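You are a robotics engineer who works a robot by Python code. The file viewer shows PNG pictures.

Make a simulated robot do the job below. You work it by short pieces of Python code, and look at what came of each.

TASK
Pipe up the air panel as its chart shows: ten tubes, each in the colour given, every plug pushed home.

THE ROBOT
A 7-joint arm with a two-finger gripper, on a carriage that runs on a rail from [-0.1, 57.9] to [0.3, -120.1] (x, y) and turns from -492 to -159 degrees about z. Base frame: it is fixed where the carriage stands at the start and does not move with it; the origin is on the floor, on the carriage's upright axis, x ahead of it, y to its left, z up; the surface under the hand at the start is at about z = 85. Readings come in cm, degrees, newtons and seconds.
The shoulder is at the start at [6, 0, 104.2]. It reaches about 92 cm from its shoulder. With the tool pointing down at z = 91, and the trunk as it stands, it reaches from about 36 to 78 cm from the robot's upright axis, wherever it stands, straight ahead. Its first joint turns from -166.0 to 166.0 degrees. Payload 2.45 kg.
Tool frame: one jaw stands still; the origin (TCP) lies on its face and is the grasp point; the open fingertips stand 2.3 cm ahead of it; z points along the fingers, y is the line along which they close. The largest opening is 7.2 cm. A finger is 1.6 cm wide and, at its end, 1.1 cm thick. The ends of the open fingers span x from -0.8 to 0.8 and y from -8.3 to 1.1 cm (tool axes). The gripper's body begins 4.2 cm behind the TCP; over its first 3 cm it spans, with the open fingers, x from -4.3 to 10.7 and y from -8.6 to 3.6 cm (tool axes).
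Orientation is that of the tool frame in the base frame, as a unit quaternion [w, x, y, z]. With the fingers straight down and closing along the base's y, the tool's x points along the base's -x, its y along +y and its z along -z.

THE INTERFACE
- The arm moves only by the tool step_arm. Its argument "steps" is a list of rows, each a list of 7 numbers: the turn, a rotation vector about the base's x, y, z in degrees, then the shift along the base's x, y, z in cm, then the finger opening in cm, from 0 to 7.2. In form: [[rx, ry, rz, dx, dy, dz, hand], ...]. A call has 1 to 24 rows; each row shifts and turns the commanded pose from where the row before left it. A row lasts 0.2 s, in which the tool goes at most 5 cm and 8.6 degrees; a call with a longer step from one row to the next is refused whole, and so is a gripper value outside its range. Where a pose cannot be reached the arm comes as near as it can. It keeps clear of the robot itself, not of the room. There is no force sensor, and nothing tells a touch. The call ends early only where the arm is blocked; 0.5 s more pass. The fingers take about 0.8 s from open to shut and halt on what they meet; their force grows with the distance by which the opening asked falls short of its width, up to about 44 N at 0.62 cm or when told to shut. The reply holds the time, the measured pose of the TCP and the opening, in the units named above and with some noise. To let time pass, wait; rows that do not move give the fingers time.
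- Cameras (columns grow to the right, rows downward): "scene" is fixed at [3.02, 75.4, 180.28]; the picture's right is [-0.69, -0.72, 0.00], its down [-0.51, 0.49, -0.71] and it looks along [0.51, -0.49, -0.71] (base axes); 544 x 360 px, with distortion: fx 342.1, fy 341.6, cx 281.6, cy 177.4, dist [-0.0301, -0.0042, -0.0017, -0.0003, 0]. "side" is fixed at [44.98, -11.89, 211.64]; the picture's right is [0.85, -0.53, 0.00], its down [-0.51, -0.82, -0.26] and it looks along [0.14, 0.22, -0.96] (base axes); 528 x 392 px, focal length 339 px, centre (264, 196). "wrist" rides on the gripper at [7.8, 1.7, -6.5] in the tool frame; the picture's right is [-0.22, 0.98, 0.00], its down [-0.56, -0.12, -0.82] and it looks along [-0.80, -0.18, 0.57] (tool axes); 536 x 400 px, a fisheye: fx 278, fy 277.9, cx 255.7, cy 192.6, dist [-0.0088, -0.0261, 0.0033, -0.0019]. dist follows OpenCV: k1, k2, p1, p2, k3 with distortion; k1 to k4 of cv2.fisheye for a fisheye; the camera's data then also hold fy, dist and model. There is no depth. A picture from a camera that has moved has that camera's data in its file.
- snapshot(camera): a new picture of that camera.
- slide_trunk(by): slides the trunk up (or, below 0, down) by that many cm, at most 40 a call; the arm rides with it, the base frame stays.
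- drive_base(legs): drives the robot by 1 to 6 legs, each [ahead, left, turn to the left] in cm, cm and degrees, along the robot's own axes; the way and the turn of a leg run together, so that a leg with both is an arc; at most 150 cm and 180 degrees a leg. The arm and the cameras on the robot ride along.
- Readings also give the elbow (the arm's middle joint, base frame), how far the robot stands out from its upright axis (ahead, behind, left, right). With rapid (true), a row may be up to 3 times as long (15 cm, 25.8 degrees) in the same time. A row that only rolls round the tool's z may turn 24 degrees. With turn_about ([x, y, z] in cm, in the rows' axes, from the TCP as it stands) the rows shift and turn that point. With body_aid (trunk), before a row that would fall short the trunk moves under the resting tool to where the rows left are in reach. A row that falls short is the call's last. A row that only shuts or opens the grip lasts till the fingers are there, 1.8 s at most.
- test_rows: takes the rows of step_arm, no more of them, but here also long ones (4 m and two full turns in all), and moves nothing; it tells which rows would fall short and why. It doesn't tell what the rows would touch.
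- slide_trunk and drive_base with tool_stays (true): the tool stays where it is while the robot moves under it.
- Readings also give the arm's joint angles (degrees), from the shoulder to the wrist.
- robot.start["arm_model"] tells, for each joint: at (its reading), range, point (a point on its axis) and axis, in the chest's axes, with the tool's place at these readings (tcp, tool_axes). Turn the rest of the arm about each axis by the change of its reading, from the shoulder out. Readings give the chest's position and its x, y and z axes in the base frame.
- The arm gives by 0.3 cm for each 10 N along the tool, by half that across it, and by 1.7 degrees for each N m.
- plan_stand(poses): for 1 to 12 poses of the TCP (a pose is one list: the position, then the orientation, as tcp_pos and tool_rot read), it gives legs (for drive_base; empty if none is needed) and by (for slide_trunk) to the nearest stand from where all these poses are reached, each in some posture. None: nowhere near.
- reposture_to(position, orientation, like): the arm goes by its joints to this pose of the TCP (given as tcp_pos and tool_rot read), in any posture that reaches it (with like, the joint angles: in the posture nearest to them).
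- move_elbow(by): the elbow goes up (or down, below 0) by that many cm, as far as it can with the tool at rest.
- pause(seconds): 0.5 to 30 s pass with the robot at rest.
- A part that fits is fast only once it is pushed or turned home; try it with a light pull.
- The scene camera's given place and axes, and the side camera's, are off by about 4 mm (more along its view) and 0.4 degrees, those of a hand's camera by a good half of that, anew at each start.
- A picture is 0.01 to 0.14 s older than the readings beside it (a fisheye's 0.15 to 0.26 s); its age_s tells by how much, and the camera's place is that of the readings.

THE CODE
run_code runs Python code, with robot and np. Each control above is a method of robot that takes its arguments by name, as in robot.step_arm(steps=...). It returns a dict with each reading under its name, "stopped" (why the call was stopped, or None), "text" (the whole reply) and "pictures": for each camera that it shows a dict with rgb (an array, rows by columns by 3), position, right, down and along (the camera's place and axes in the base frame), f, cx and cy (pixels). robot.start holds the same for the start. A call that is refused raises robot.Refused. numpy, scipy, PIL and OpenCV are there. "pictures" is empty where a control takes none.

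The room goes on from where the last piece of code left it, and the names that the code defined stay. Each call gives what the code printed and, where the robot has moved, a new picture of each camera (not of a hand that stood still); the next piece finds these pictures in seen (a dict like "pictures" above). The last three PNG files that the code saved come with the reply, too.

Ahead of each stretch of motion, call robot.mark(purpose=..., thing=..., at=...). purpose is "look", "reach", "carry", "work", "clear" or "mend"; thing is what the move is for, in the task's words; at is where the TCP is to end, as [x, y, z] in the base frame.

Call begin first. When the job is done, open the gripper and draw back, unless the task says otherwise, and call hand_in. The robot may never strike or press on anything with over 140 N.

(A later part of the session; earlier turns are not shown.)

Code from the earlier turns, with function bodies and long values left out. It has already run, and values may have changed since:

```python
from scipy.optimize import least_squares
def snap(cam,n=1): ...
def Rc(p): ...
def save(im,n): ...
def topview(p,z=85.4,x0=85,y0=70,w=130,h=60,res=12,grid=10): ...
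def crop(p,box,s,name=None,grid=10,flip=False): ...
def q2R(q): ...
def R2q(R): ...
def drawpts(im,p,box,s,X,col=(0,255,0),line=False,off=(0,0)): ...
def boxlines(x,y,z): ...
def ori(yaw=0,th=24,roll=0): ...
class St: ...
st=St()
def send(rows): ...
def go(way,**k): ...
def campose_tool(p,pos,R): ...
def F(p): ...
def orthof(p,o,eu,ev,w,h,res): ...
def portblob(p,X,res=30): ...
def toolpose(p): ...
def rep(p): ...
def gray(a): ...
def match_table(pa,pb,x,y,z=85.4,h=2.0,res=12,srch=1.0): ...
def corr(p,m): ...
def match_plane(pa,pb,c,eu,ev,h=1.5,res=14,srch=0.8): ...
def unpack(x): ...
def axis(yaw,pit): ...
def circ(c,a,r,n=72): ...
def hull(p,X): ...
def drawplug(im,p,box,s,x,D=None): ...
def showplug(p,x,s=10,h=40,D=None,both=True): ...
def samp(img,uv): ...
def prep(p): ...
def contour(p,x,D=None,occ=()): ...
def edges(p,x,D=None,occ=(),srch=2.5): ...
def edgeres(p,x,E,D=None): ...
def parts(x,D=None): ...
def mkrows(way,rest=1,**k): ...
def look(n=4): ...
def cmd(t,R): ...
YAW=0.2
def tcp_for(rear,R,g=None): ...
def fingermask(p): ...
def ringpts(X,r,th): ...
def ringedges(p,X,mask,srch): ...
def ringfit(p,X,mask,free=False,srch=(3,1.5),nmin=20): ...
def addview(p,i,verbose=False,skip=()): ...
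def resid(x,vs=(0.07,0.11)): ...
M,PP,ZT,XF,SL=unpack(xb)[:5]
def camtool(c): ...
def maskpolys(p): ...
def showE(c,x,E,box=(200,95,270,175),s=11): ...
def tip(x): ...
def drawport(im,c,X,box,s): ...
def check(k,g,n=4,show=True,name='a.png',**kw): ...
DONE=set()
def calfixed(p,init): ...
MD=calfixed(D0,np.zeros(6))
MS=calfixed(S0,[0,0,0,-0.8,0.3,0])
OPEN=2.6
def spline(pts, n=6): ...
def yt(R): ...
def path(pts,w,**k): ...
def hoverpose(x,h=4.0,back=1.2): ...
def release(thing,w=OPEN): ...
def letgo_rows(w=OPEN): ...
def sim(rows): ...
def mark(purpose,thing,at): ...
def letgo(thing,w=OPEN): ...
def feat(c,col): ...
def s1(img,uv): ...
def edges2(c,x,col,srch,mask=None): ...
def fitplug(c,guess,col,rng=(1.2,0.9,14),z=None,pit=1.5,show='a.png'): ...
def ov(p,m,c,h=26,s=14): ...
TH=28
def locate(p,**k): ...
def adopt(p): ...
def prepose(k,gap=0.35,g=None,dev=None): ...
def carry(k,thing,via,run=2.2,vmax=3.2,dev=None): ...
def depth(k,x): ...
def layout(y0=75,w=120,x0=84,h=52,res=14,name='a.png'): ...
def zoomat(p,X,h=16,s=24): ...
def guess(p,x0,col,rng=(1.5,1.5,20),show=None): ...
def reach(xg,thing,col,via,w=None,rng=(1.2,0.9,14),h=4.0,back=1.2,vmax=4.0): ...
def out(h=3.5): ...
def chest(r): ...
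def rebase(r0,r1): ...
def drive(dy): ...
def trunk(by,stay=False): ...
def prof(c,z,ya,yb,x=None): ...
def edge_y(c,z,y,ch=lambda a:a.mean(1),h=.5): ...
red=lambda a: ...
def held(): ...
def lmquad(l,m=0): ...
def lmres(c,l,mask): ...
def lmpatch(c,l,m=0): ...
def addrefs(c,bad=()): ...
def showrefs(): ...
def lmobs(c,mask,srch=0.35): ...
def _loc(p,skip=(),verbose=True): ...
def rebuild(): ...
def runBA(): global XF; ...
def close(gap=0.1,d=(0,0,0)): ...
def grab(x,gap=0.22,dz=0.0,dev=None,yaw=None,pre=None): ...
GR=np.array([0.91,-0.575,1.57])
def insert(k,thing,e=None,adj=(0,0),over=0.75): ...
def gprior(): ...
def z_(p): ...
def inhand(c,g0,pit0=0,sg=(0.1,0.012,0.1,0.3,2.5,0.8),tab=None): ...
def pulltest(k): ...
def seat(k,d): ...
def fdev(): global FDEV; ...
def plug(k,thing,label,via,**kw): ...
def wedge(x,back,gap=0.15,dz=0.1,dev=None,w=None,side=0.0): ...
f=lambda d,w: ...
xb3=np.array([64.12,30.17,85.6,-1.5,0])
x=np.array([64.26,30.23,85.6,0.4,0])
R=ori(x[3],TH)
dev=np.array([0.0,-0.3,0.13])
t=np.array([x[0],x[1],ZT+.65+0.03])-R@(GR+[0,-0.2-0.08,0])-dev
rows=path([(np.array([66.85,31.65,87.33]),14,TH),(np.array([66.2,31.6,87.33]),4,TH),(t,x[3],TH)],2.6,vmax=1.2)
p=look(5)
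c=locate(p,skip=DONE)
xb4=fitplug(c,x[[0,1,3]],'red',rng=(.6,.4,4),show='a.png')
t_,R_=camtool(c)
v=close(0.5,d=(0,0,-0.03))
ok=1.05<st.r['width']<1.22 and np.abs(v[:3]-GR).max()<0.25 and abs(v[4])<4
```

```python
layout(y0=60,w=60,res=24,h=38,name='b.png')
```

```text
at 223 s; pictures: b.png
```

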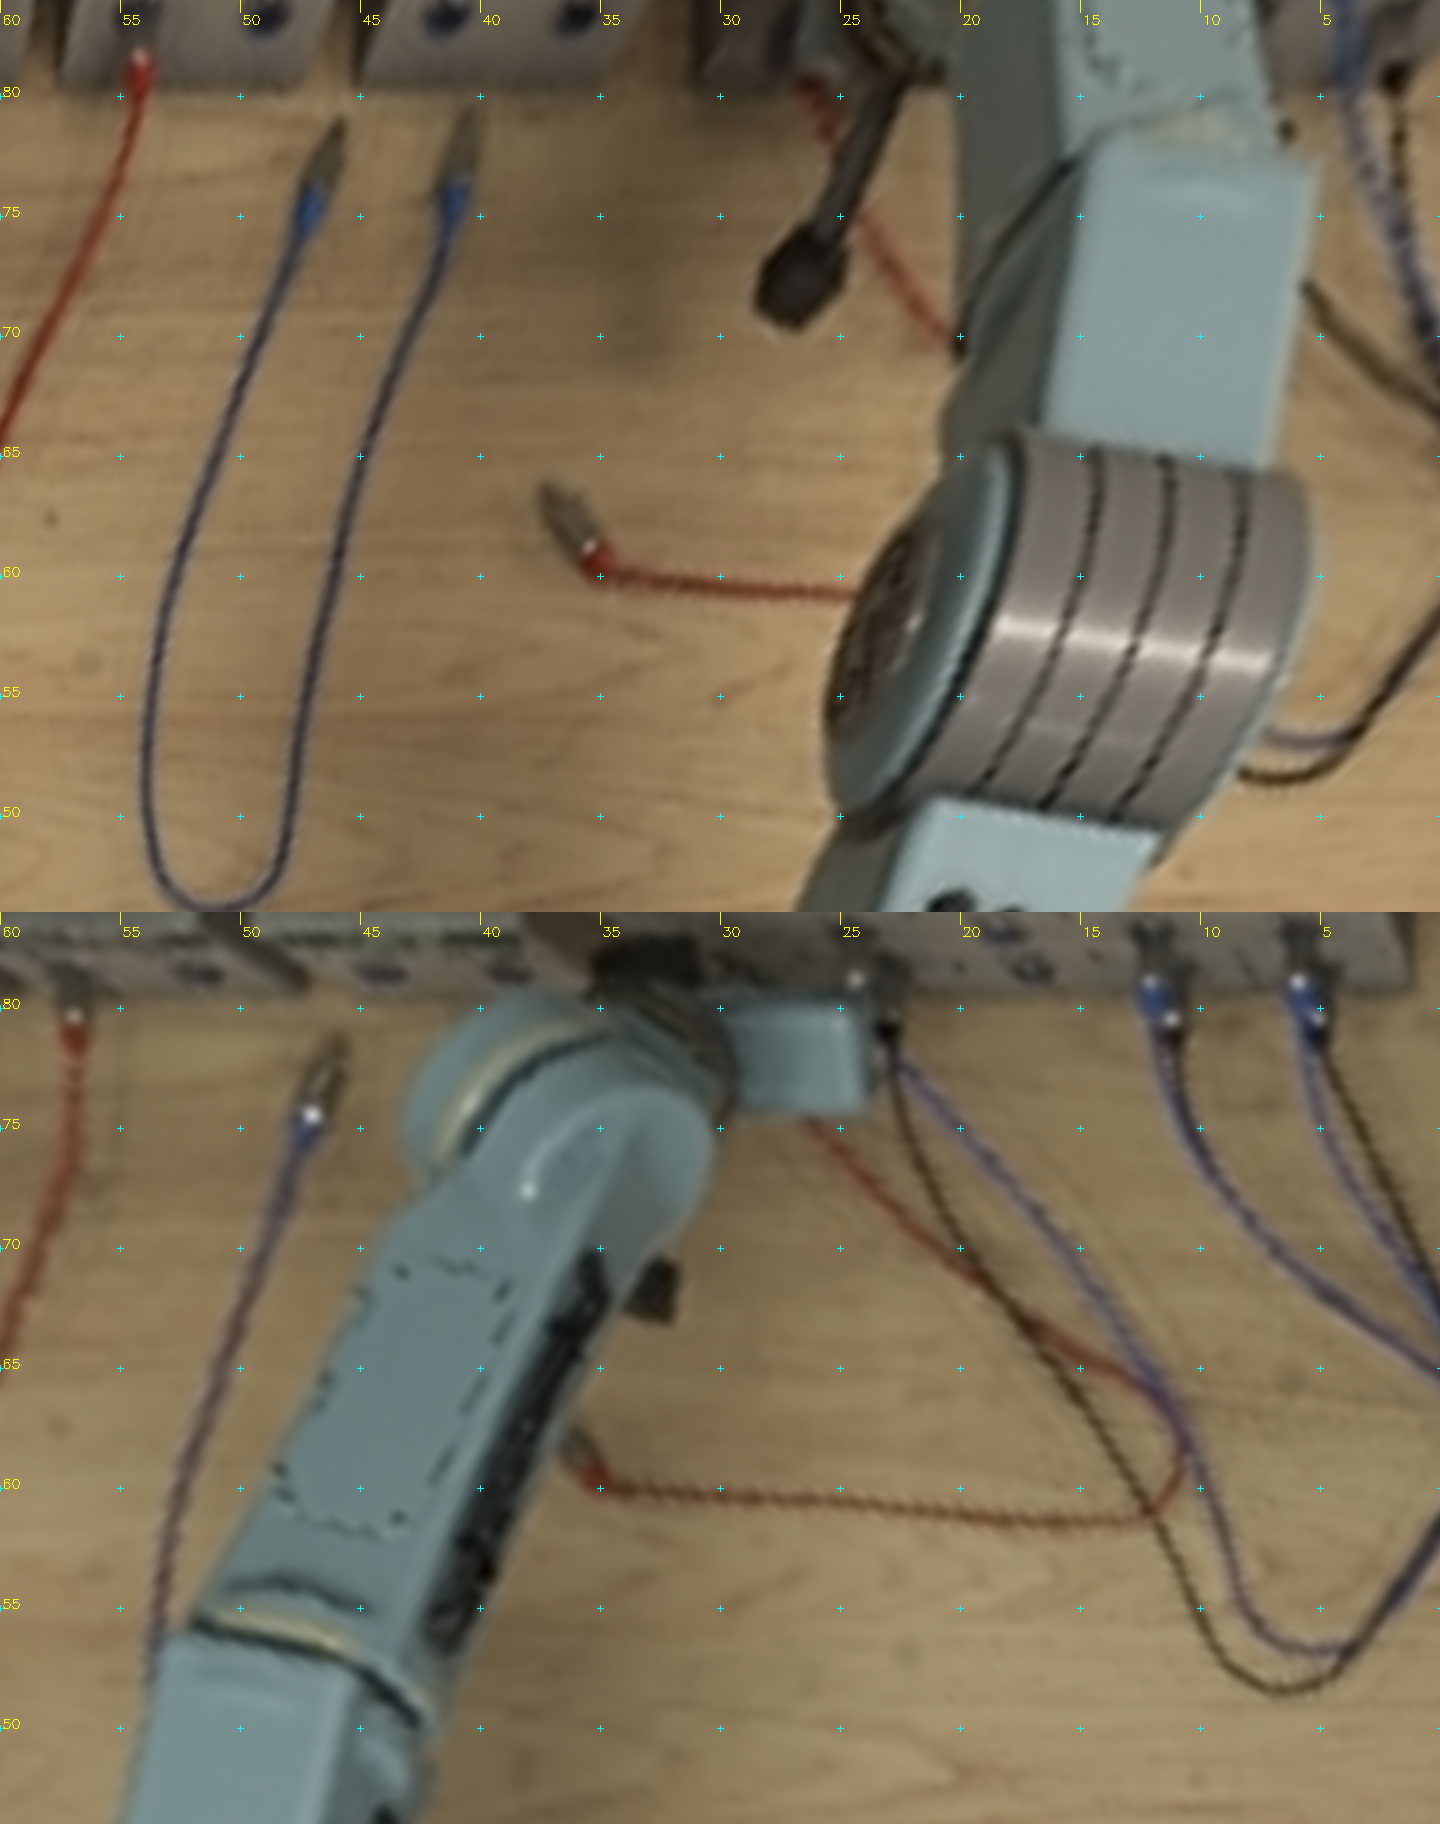

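```python
letgo('red tube, plug in VALVE P'); DEV=np.array([-0.1,-0.25,0.15]); xg=(75.95,41.05,-10); hp=hoverpose(xg); print(hp)
x=reach(xg,'blue tube, plug for VICE CLAMP','blue',[out(3.0),(st.p+[-3.2,4,4.0],-3,TH),(hp+[0,-1.8,1.8],-9,TH)],rng=(1.0,1.0,12))
```

```text
t 223.9 tcp [78.56, 28.66, 90.74] err [-0.03 -0.03  0.04] [-0.03 -0.6   0.38] w 2.63 q [9.3, 50.7, -4.1, 62.9, 1.9, 45.4, -31.7] 
[75.08557586 42.35855228 91.2653228 ]
t 225.6 tcp [74.74, 42.08, 91.21] err [-0.35 -0.28 -0.06] [-0.25 -0.55  0.38] w 2.63 q [-11.8, 44.0, -16.6, 77.6, 0.6, 36.7, -4.1] 
tool [74.71 42.18 91.19] dev [-0.38 -0.18 -0.08] [-0.31 -0.58  0.22]
ports 4 labels 7 rms 0.14 max 0.52 corr [ 0.   -0.06  0.05 -0.02 -0.01 -0.04] dev [-0.3  -0.18 -0.13] [-0.36 -0.58  0.21]
plug [75.89 41.16 85.6  -9.52  1.1 ] score 15.2 n 142 rms 0.36
at 226 s; pictures: scene, wrist, side, a.png
```

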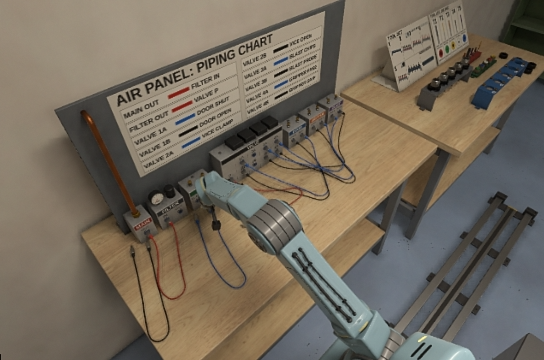

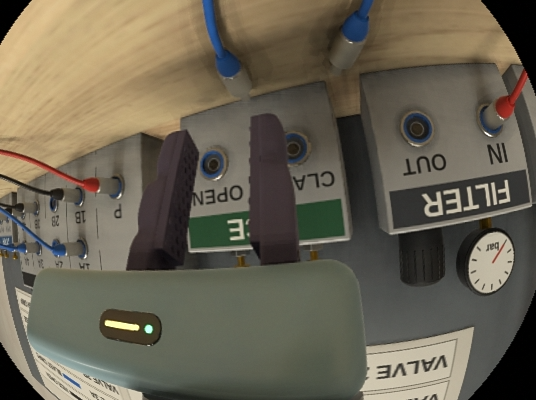

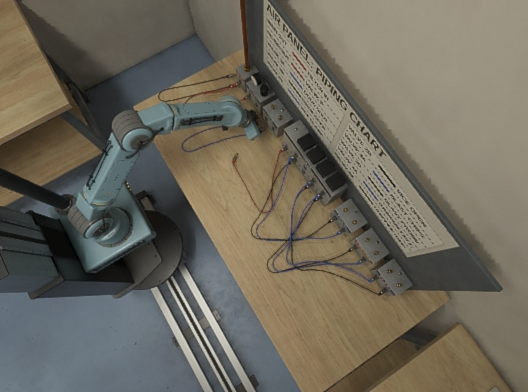

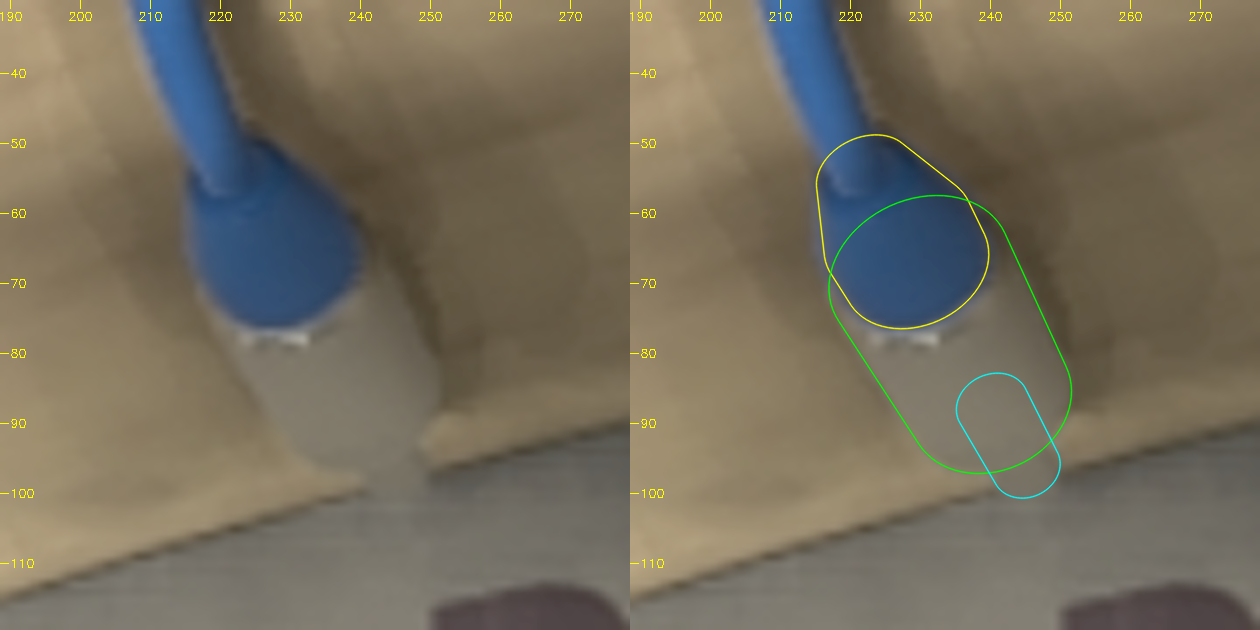

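```python
if grab(x,dev=np.array([-0.22,-0.2,0.1])):
    FDEV=np.array([-0.28,-0.18,-0.03])
    plug('CLAMP','blue tube','VICE CLAMP',[(st.p+[-0.9,0.5,2.4],-6,TH)],vmax=2.2,run=1.6)
```

```text
t 227.6 tcp [75.99, 42.06, 87.47] err [-0.31 -0.04  0.15] [-0.16 -0.81  0.39] w 1.17 q [-10.3, 48.1, -15.0, 76.2, 2.1, 33.1, -4.0] 
tool [76.05 41.83 87.41] dev [-0.25 -0.27  0.09] [-0.2  -0.75  0.32]
ports 1 labels 5 rms 0.22 max 0.7 corr [ 0.07 -0.04 -0.11 -0.01  0.03 -0.04] dev [-0.29 -0.15  0.08] [-0.23 -0.75  0.35]
grip [ 0.93 -0.58  1.52  0.36 -0.31  0.04] plug [75.83 41.39 85.62 -8.81  0.47]
t 229.4 tcp [76.75, 43.37, 90.8] err [-0.24 -0.04 -0.  ] [-0.19 -0.71  0.11] w 1.11 q [-6.6, 46.4, -8.9, 72.1, -0.4, 38.7, -14.6] 
tool [76.85 43.16 90.66] dev [-0.14 -0.24 -0.14] [-0.27 -0.63  0.22]
ports 2 labels 8 rms 0.18 max 0.63 corr [ 0.04  0.13 -0.23 -0.04 -0.05  0.07] dev [-0.32 -0.16  0.03] [-0.21 -0.67  0.15]
grip [ 0.9  -0.58  1.56  0.47  0.09  0.07] plug [76.64 42.66 89.04  0.82  0.76] tip-port [-0.31  0.04  0.1 ]
t 230.2 tcp [77.99, 43.2, 90.84] err [-0.27 -0.17  0.14] [-0.08 -0.49  0.13] w 1.11 q [-6.4, 48.2, -9.0, 68.4, -1.1, 41.3, -15.0] 
tool [77.79 43.08 90.79] dev [-0.47 -0.28  0.09] [-0.2  -0.4  -0.02]
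ports 2 labels 8 rms 0.19 max 0.67 corr [ 0.06 -0.03 -0.13 -0.02  0.01  0.01] dev [-0.56 -0.18  0.09] [-0.2  -0.42 -0.01]
grip [ 0.92 -0.57  1.54  0.4   0.04  0.31] plug [77.62 42.61 89.    0.59  0.46] tip-port [ 0.66 -0.02  0.05]
t 231.1 tcp [78.58, 43.18, 90.98] err [-0.95 -0.19  0.28] [-0.    0.09 -0.2 ] w 1.11 q [-6.4, 49.7, -9.3, 65.3, -1.8, 44.1, -15.3] 
tool [78.5  43.17 90.86] dev [-1.03 -0.2   0.16] [-0.19  0.15 -0.26]
ports 2 labels 7 rms 0.21 max 0.66 corr [-0.   -0.07 -0.04 -0.01  0.04  0.02] dev [-1.04 -0.15  0.1 ] [-0.17  0.14 -0.23]
grip [ 0.94 -0.58  1.51  0.26 -0.45  0.32] plug [78.36 42.63 89.03  0.23 -0.59] tip-port [ 1.4  -0.02  0.02]
t 231.8 tcp [78.44, 43.33, 90.84] err [ 0.04 -0.04  0.14] [-0.3  -1.18  0.08] w 1.11 q [-6.3, 48.6, -8.9, 67.6, -1.0, 40.7, -14.9] 
tool [78.36 43.16 90.65] dev [-0.04 -0.21 -0.05] [-0.23 -1.1   0.2 ]
ports 2 labels 7 rms 0.23 max 0.84 corr [ 0.04  0.08  0.05 -0.03 -0.09 -0.01] dev [ 0.06 -0.18  0.04] [-0.25 -1.12  0.12]
grip [ 0.93 -0.57  1.54  0.3   0.28  0.16] plug [78.4  42.61 88.95  0.62  1.4 ] tip-port [ 1.44 -0.03  0.05]
HOLDS [ 0.02 -0.03 -0.06]
at 232 s; pictures: scene, wrist, side, a.png
```

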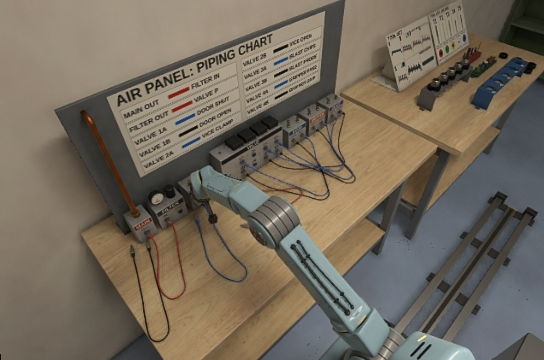

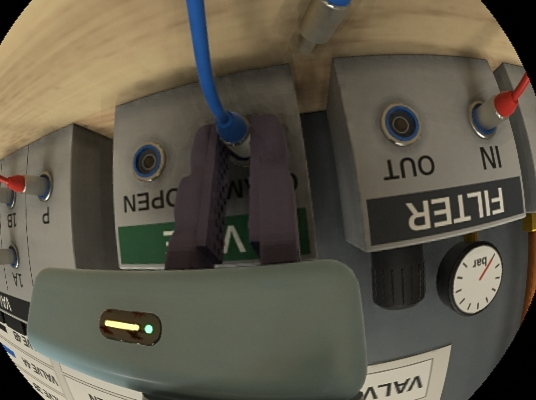

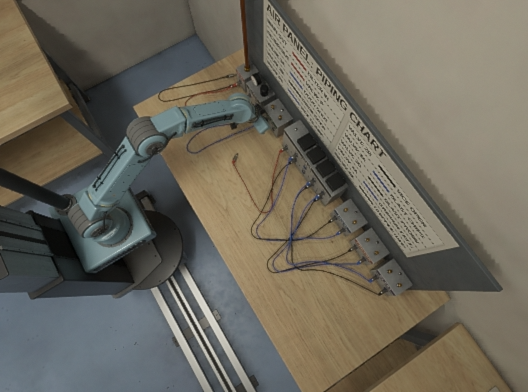

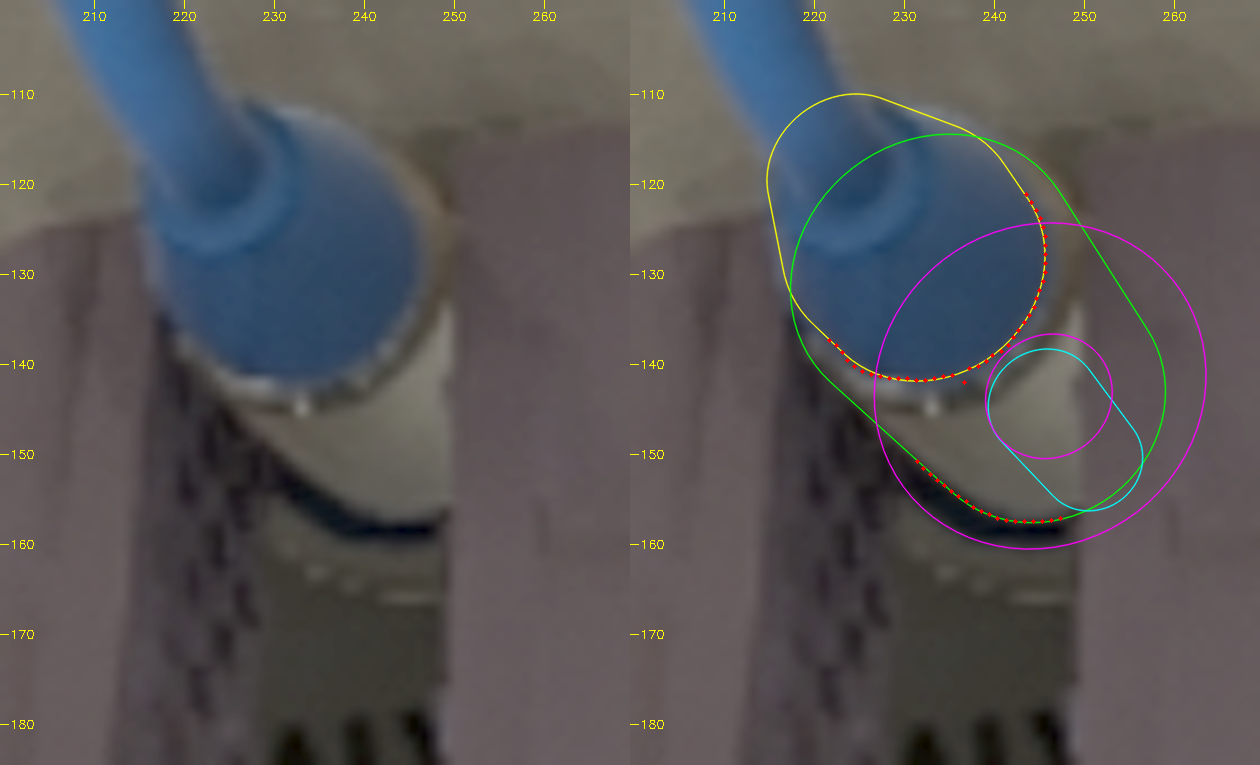

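```python
letgo('blue tube, plug in VICE CLAMP'); xg=(61.1,35.5,36); hp=hoverpose(xg); print(hp)
x=reach(xg,'red tube, plug for FILTER OUT','red',[out(3.5),(np.array([70,41,95.5]),12,TH),(hp+[1.0,0.8,2.5],34,TH)],rng=(1.2,1.2,14))
layout(y0=60,w=60,res=20,h=38,name='b.png')
```

```text
t 233.0 tcp [78.44, 43.26, 90.66] err [-0.21 -0.11 -0.04] [-0.22 -0.6   0.22] w 2.67 q [-6.2, 49.0, -8.9, 66.8, -1.3, 42.0, -15.4] 
[59.76859591 35.79158354 91.2653228 ]
t 235.3 tcp [59.45, 35.53, 91.46] err [-0.32 -0.26  0.19] [ 0.07 -0.95  0.07] w 2.67 q [31.1, 29.1, 24.3, 107.7, 12.6, 30.9, -72.4] 
tool [59.6  35.47 91.51] dev [-0.16 -0.32  0.24] [ 0.04 -0.71  0.24]
ports 2 labels 6 rms 0.05 max 0.16 corr [ 0.01 -0.09 -0.19  0.01 -0.02  0.08] dev [-0.34 -0.36  0.18] [ 0.11 -0.66  0.21]
plug [60.86 35.53 85.6  33.82 -0.05] score 13.6 n 138 rms 0.2
at 235 s; pictures: scene, wrist, side, a.png, b.png
```

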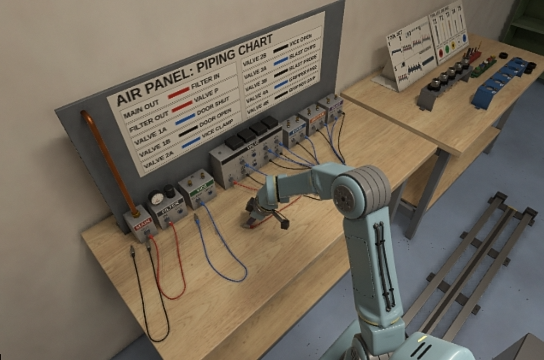

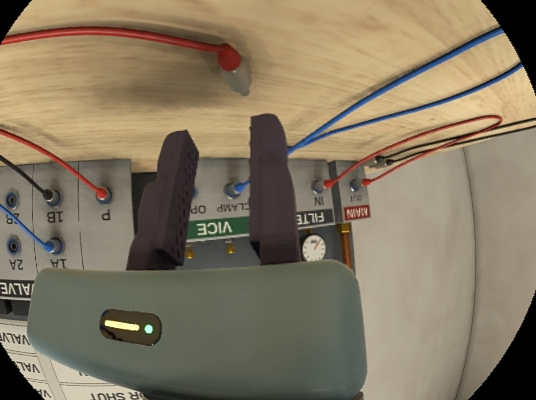

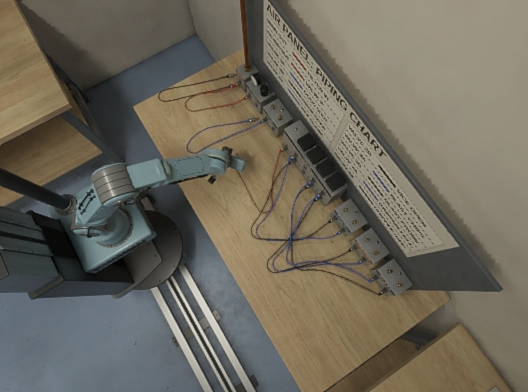

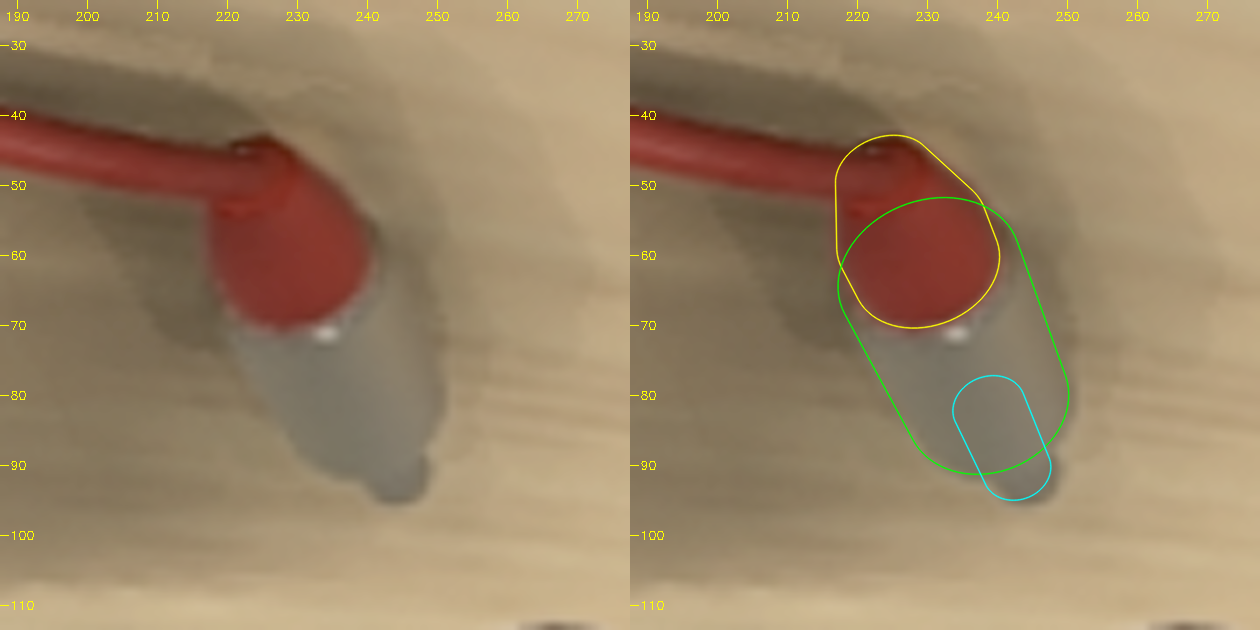

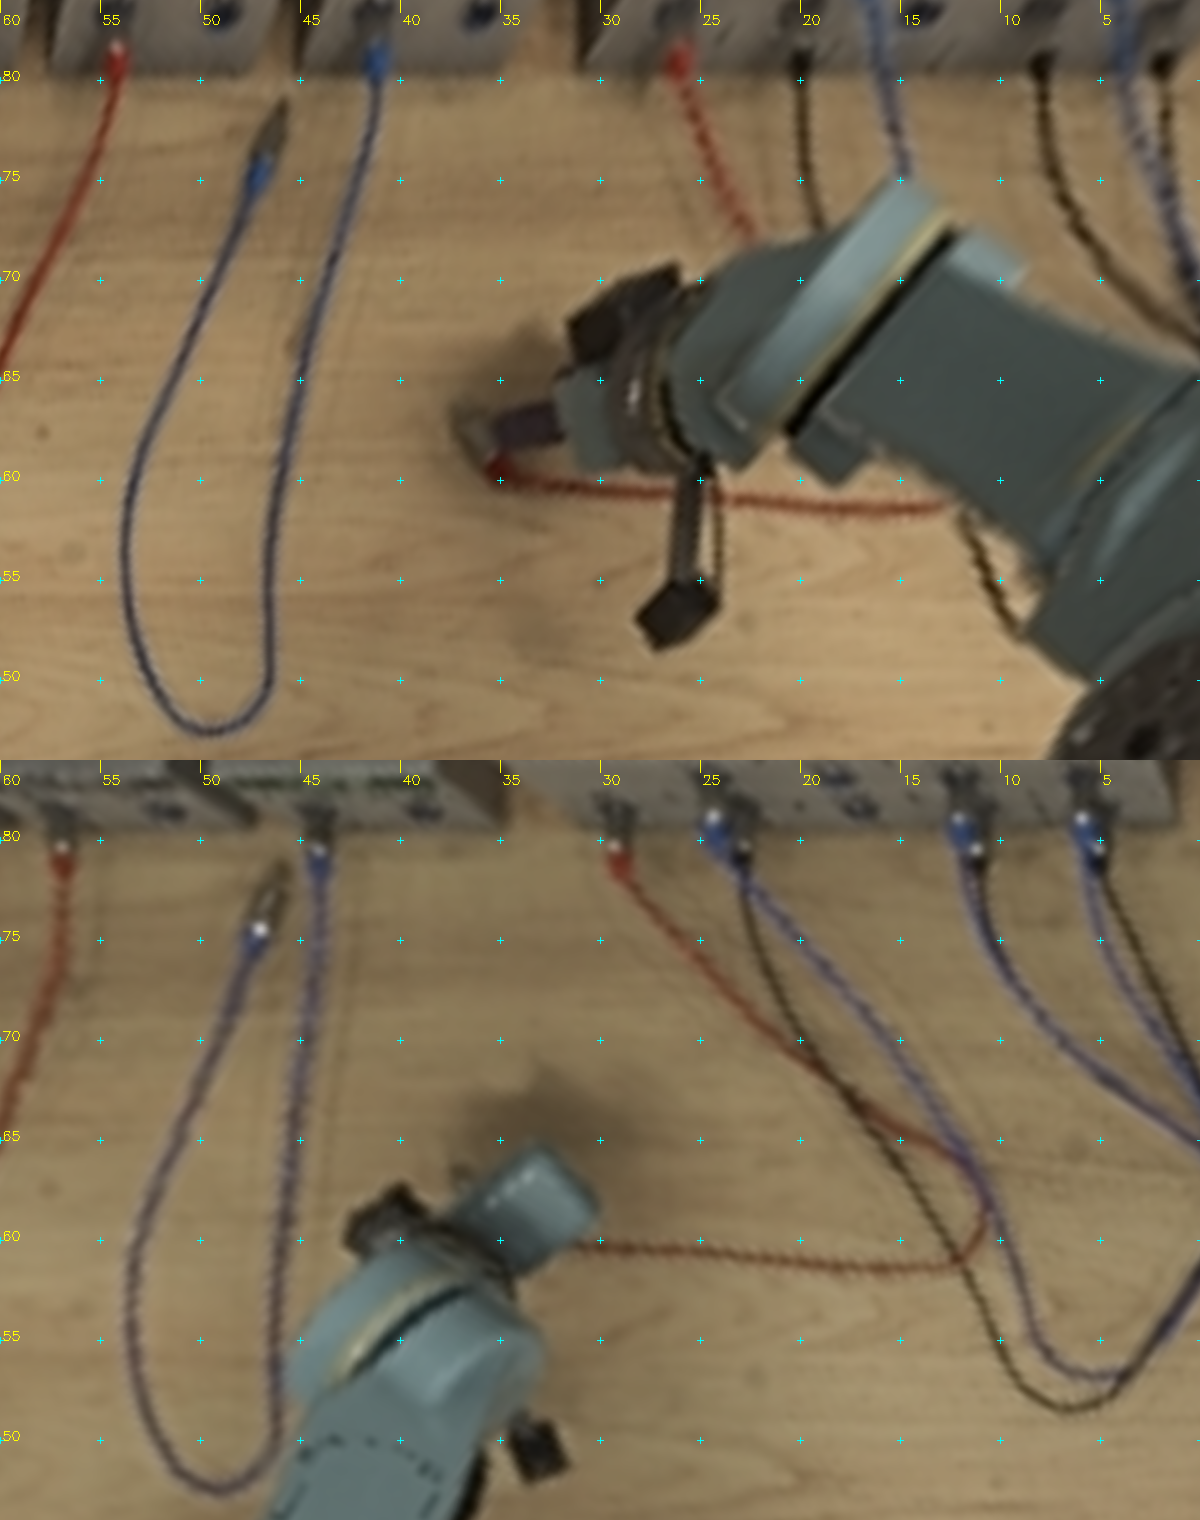

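```python
if grab(x,dev=np.array([-0.25,-0.3,0.22])):
    FDEV=np.array([-0.28,-0.2,0.05])
    x=carry('FOUT','red tube, plug into FILTER OUT',[(st.p+[0.5,0.5,5.5],30,TH),(np.array([67,42,94.5]),14,TH),(np.array([71.5,49.8,93]),2,TH)],vmax=2.8)
    layout(y0=60,w=60,res=20,h=38,name='b.png')
```

```text
t 237.0 tcp [60.57, 36.31, 87.5] err [-0.17 -0.19  0.3 ] [ 0.69 -0.85  0.08] w 1.15 q [29.0, 33.7, 23.7, 108.5, 15.0, 23.5, -69.4] 
tool [60.37 36.27 87.3 ] dev [-0.37 -0.23  0.1 ] [ 0.4  -0.66  0.03]
ports 2 labels 5 rms 0.06 max 0.11 corr [ 0.07  0.11 -0.02 -0.07  0.02  0.04] dev [-0.38 -0.13  0.25] [ 0.46 -0.72  0.04]
grip [ 0.99 -0.59  1.51  0.39 -0.82  0.39] plug [60.56 35.8  85.64 34.25  0.03]
t 240.4 tcp [76.93, 50.39, 90.79] err [-0.1  -0.34  0.04] [-0.22 -0.49  0.22] w 1.15 q [-16.1, 47.8, -14.8, 69.9, 1.0, 40.9, -9.8] 
tool [76.58 50.31 90.71] dev [-0.45 -0.42 -0.05] [-0.24 -0.38  0.23]
ports 1 labels 10 rms 0.2 max 0.65 corr [ 0.16  0.07  0.08 -0.02  0.1   0.01] dev [-0.3  -0.25  0.05] [-0.23 -0.42  0.32]
grip [ 0.95 -0.58  1.57  0.5   0.76  0.31] plug [76.64 49.89 88.97  1.03  1.18] tip-port [-0.29 -0.01  0.06]
at 240 s; pictures: scene, wrist, side, a.png, b.png
```

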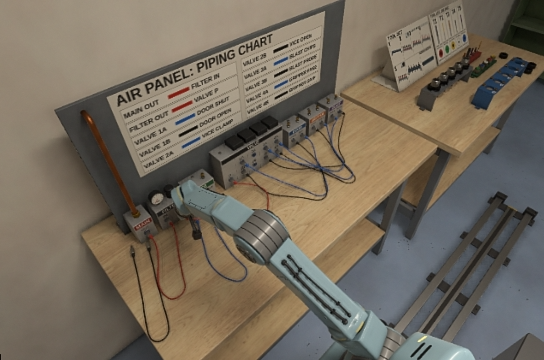

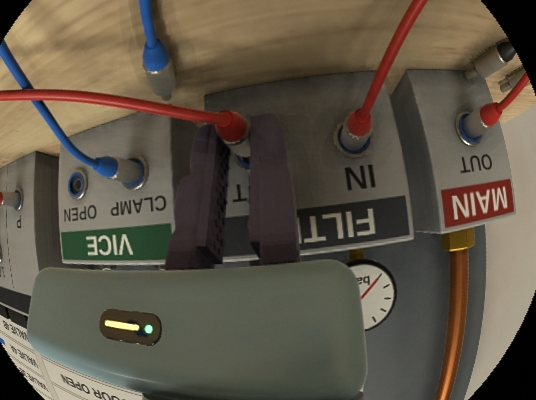

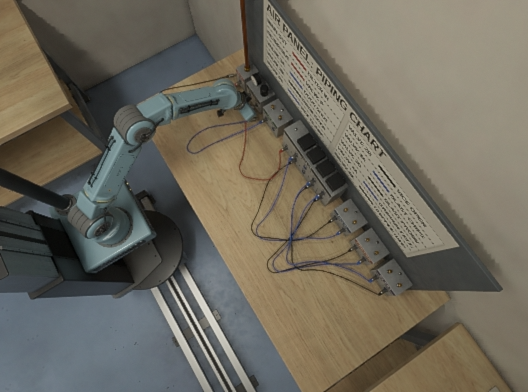

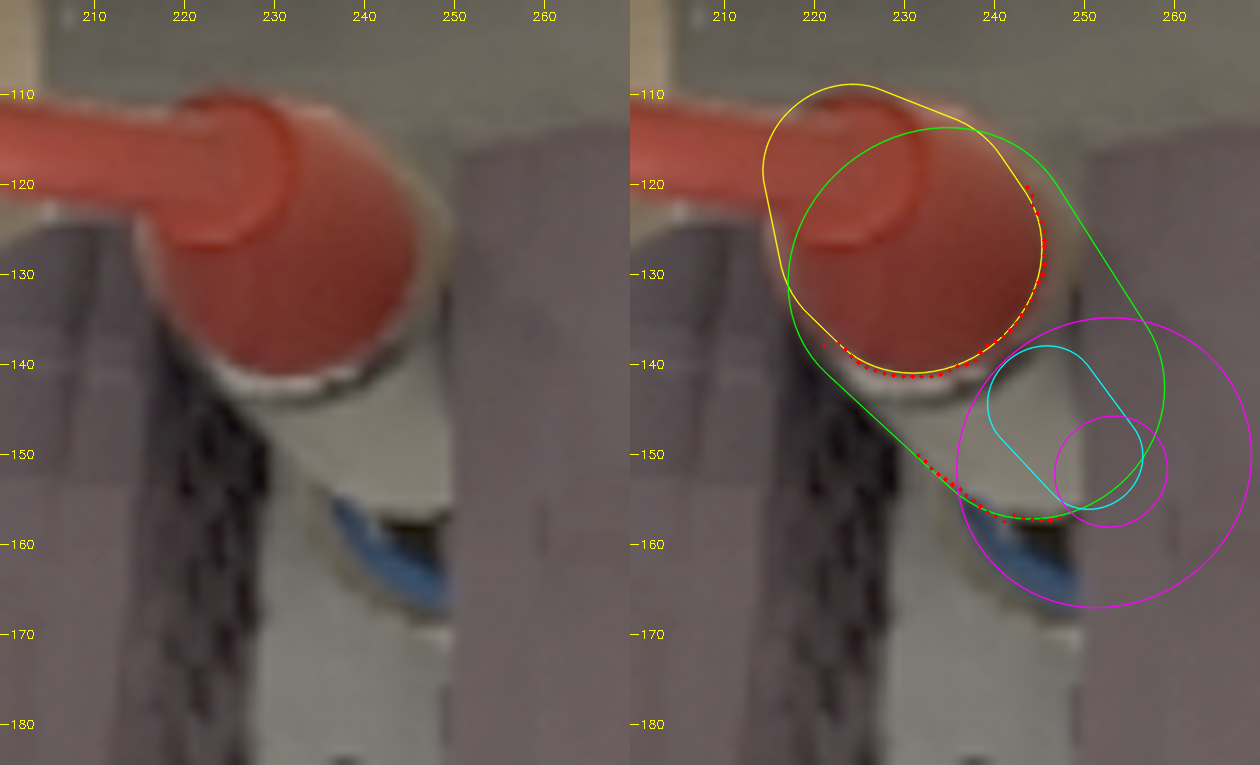

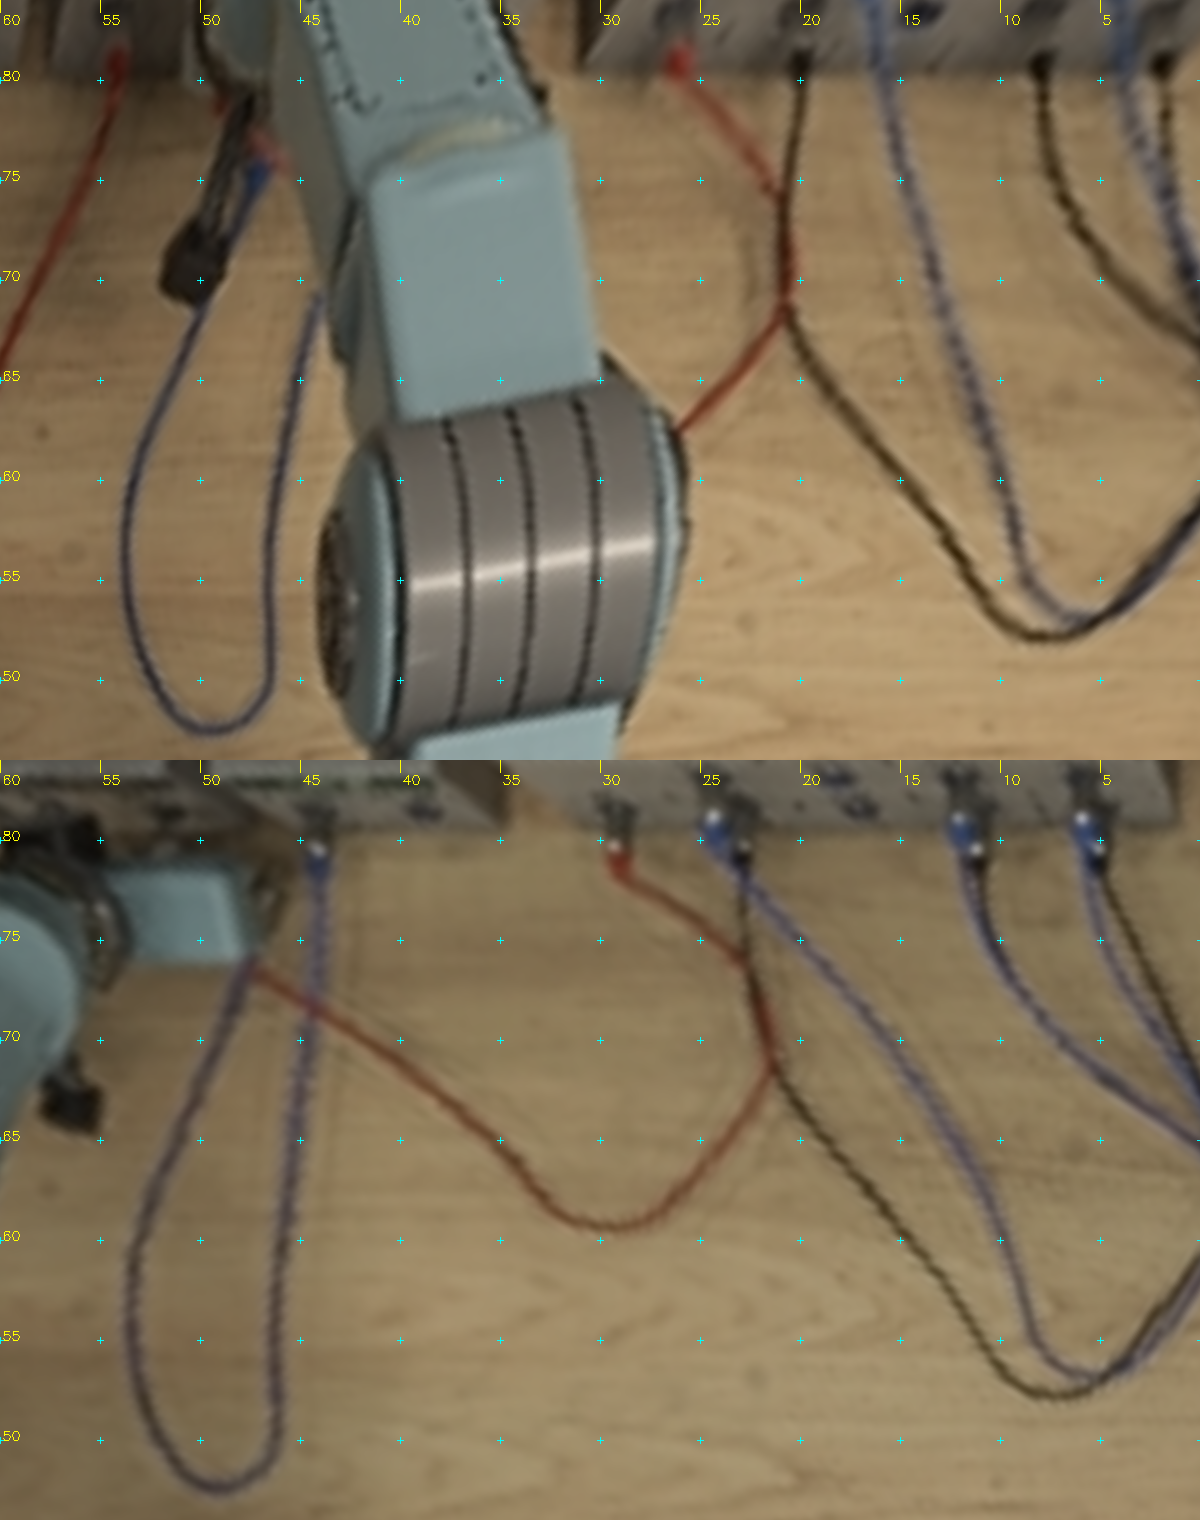

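```python
if insert('FOUT','red tube, push plug home in FILTER OUT'):
    keep=(st.dp.copy(),st.c)
    S=corr(snap('scene',8),MS);D=corr(snap('side',8),MD)
    save(np.hstack([topview(p,z=ZT+.6,x0=84,y0=80,w=28,h=38,res=30,grid=5) for p in(S,D)]),'b.png')
```

```text
t 241.3 tcp [77.91, 50.6, 90.77] err [-0.35 -0.14  0.08] [-0.33 -0.49  0.19] w 1.15 q [-15.7, 49.6, -14.8, 66.2, 0.4, 43.2, -10.2] 
tool [77.83 50.41 90.76] dev [-0.43 -0.33  0.06] [-0.28 -0.37  0.21]
ports 1 labels 9 rms 0.19 max 0.59 corr [ 0.01 -0.01 -0.22 -0.01  0.05  0.03] dev [-0.61 -0.25  0.1 ] [-0.26 -0.39  0.25]
grip [ 0.97 -0.57  1.53  0.43  0.95  0.26] plug [77.53 49.91 88.98  0.88  1.34] tip-port [ 0.6  -0.    0.08]
t 242.3 tcp [78.43, 50.46, 90.83] err [-1.1  -0.28  0.14] [-0.03  0.34 -0.09] w 1.15 q [-15.3, 51.4, -15.0, 62.4, -0.5, 46.7, -10.6] 
tool [78.52 50.53 90.88] dev [-1.01 -0.2   0.18] [-0.11  0.46 -0.11]
ports 1 labels 9 rms 0.24 max 0.76 corr [-0.07 -0.07 -0.05 -0.01  0.07 -0.06] dev [-1.04 -0.22  0.12] [-0.17  0.45 -0.04]
grip [ 0.99 -0.57  1.52  0.31  0.29  0.33] plug [78.31 49.94 89.01  0.47 -0.17] tip-port [1.38 0.   0.02]
t 242.9 tcp [78.5, 50.45, 90.77] err [ 0.11 -0.29  0.08] [-0.19 -1.07  0.58] w 1.15 q [-15.4, 50.2, -14.6, 65.0, 0.3, 43.1, -10.3] 
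tool [78.48 50.44 90.63] dev [ 0.09 -0.29 -0.07] [-0.38 -0.99  0.53]
ports 1 labels 9 rms 0.17 max 0.39 corr [ 0.01  0.11 -0.07 -0.01 -0.06  0.14] dev [ 0.06 -0.27  0.06] [-0.25 -1.01  0.46]
grip [ 0.98 -0.57  1.53  0.33  0.72  0.36] plug [78.33 49.89 88.94  0.99  1.73] tip-port [ 1.4  -0.02  0.06]
HOLDS [ 0.01 -0.05 -0.07]
at 243 s; pictures: scene, wrist, side, a.png, b.png
```

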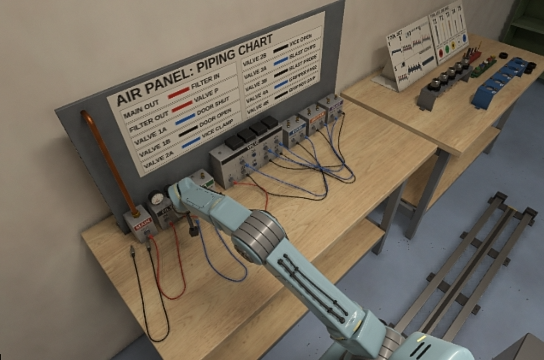

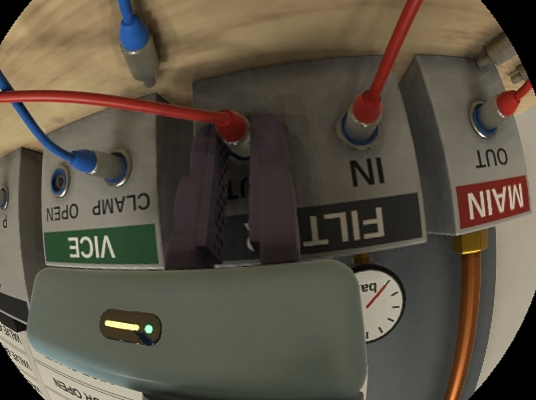

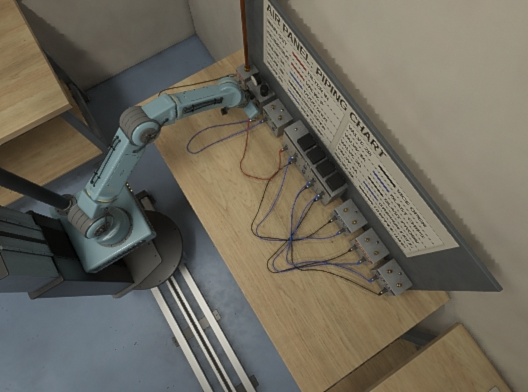

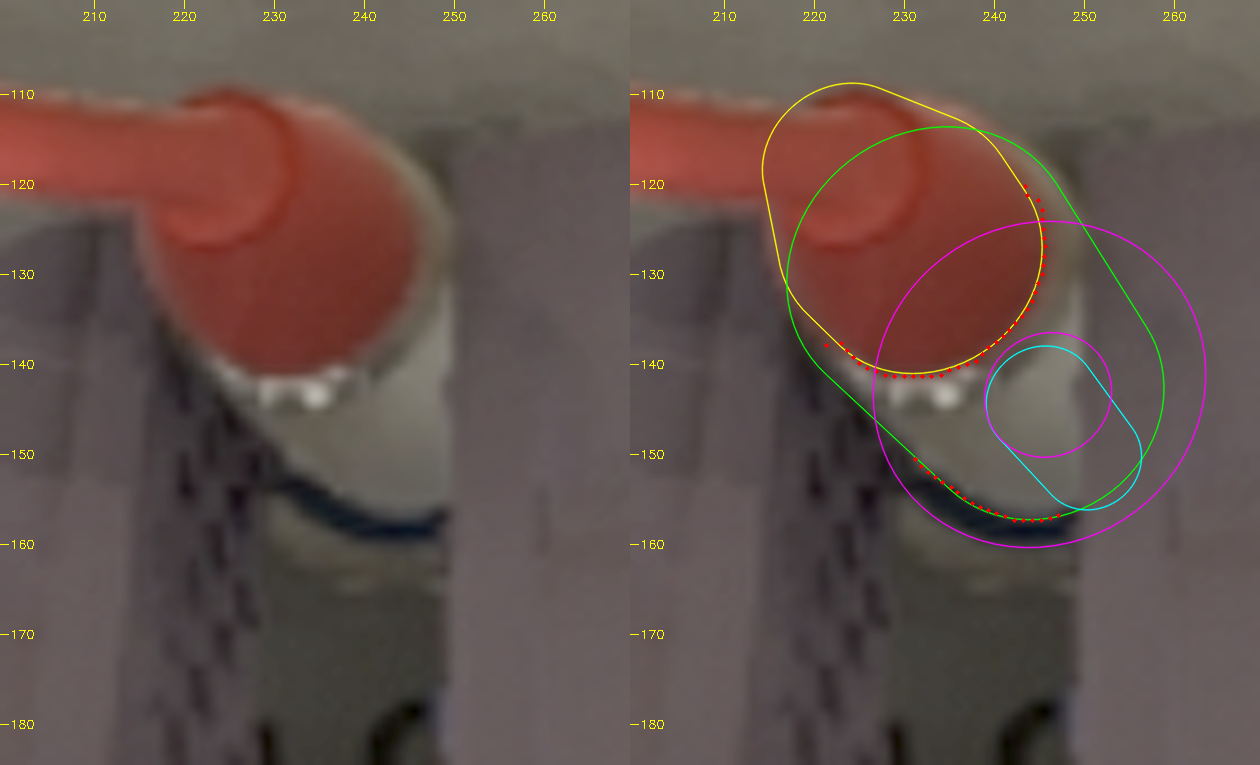

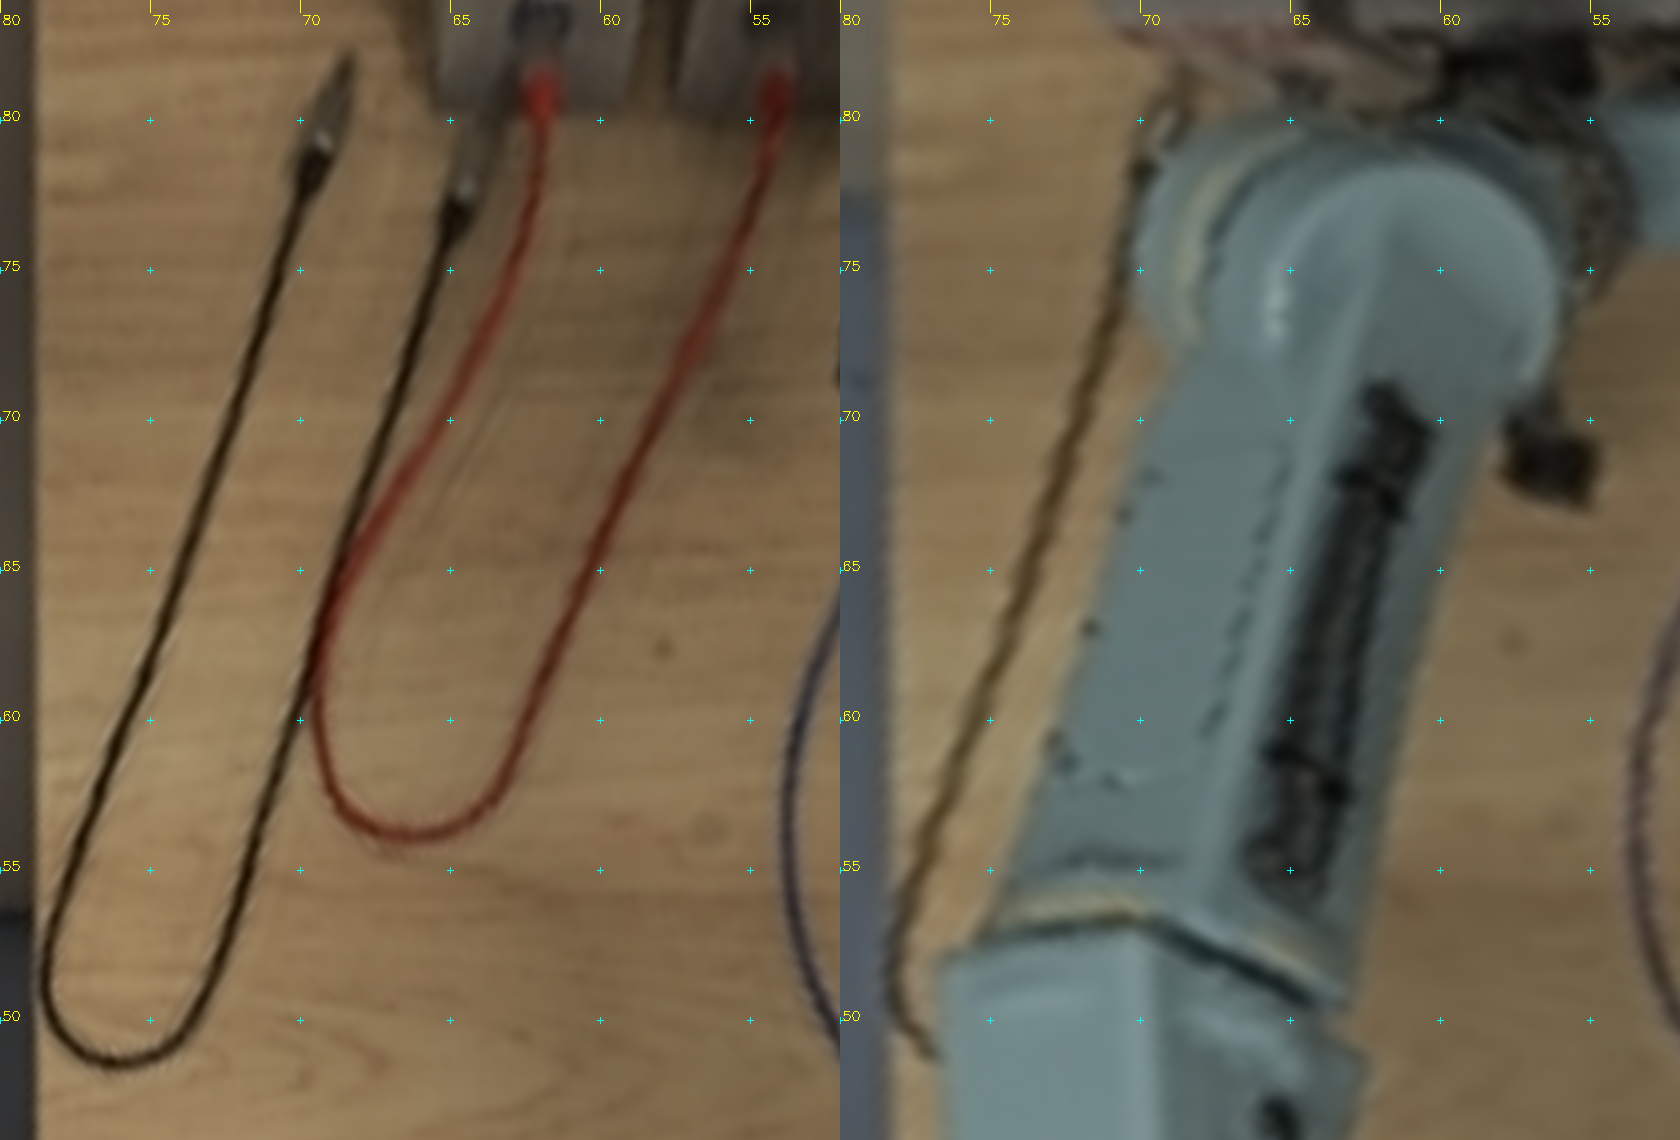

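```python
letgo('red tube, plug in FILTER OUT'); DEV=np.array([-0.25,-0.25,0.1]); xg=np.array([77.3,64.75,-17]); L=ori(-17,TH)@np.array([0,1.,0])
hp=hoverpose(xg,2.6,1.4)+1.2*L; print(hp)
mark('reach','black tube, plug for VICE OPEN',hp+[1,-1.6,-2.6])
rows=path([out(3.8),(np.array([74.5,56,95.5]),-5,TH),(hp+[-0.8,-0.5,5],-15,TH),(hp+[-0.2,0,2],-17,TH),(hp,-17,TH)],1.95,vmax=3.5)
for r_ in rows[:3]:r_[6]=OPEN
t=robot.test_rows(steps=rows)['text'];print(t)
if 'every row is in reach' in t:
    send(rows);p=look(6);c=locate(p,skip=DONE);x=fitplug(c,xg,'black',rng=(1,0.8,10));save(crop(c,(100,0,380,230),5),'b.png')
```

```text
t 243.7 tcp [78.35, 50.49, 90.65] err [-0.29 -0.25 -0.04] [-0.33 -0.6   0.19] w 2.67 q [-15.5, 50.5, -14.8, 64.7, 0.2, 43.8, -10.1] 
[76.8813547  67.37423578 89.9153228 ]
every row is in reach
t 245.9 tcp [76.7, 67.14, 89.99] err [-0.18 -0.23  0.07] [-0.49 -0.37  0.18] w 1.93 q [-35.0, 60.8, -29.8, 47.8, -7.8, 61.6, 20.9] 
tool [76.62 66.97 89.92] dev [-0.27 -0.4   0.01] [-0.39 -0.43  0.21]
ports 0 labels 1 rms 0.01 max 0.03 corr [-0.01 -0.03 -0.    0.01 -0.    0.01] dev [-0.24 -0.39 -0.02] [-0.38 -0.42  0.21]
plug [ 77.1   64.73  85.59 -17.11   0.94] score 12.3 n 128 rms 0.4
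at 246 s; pictures: scene, wrist, side, a.png, b.png
```

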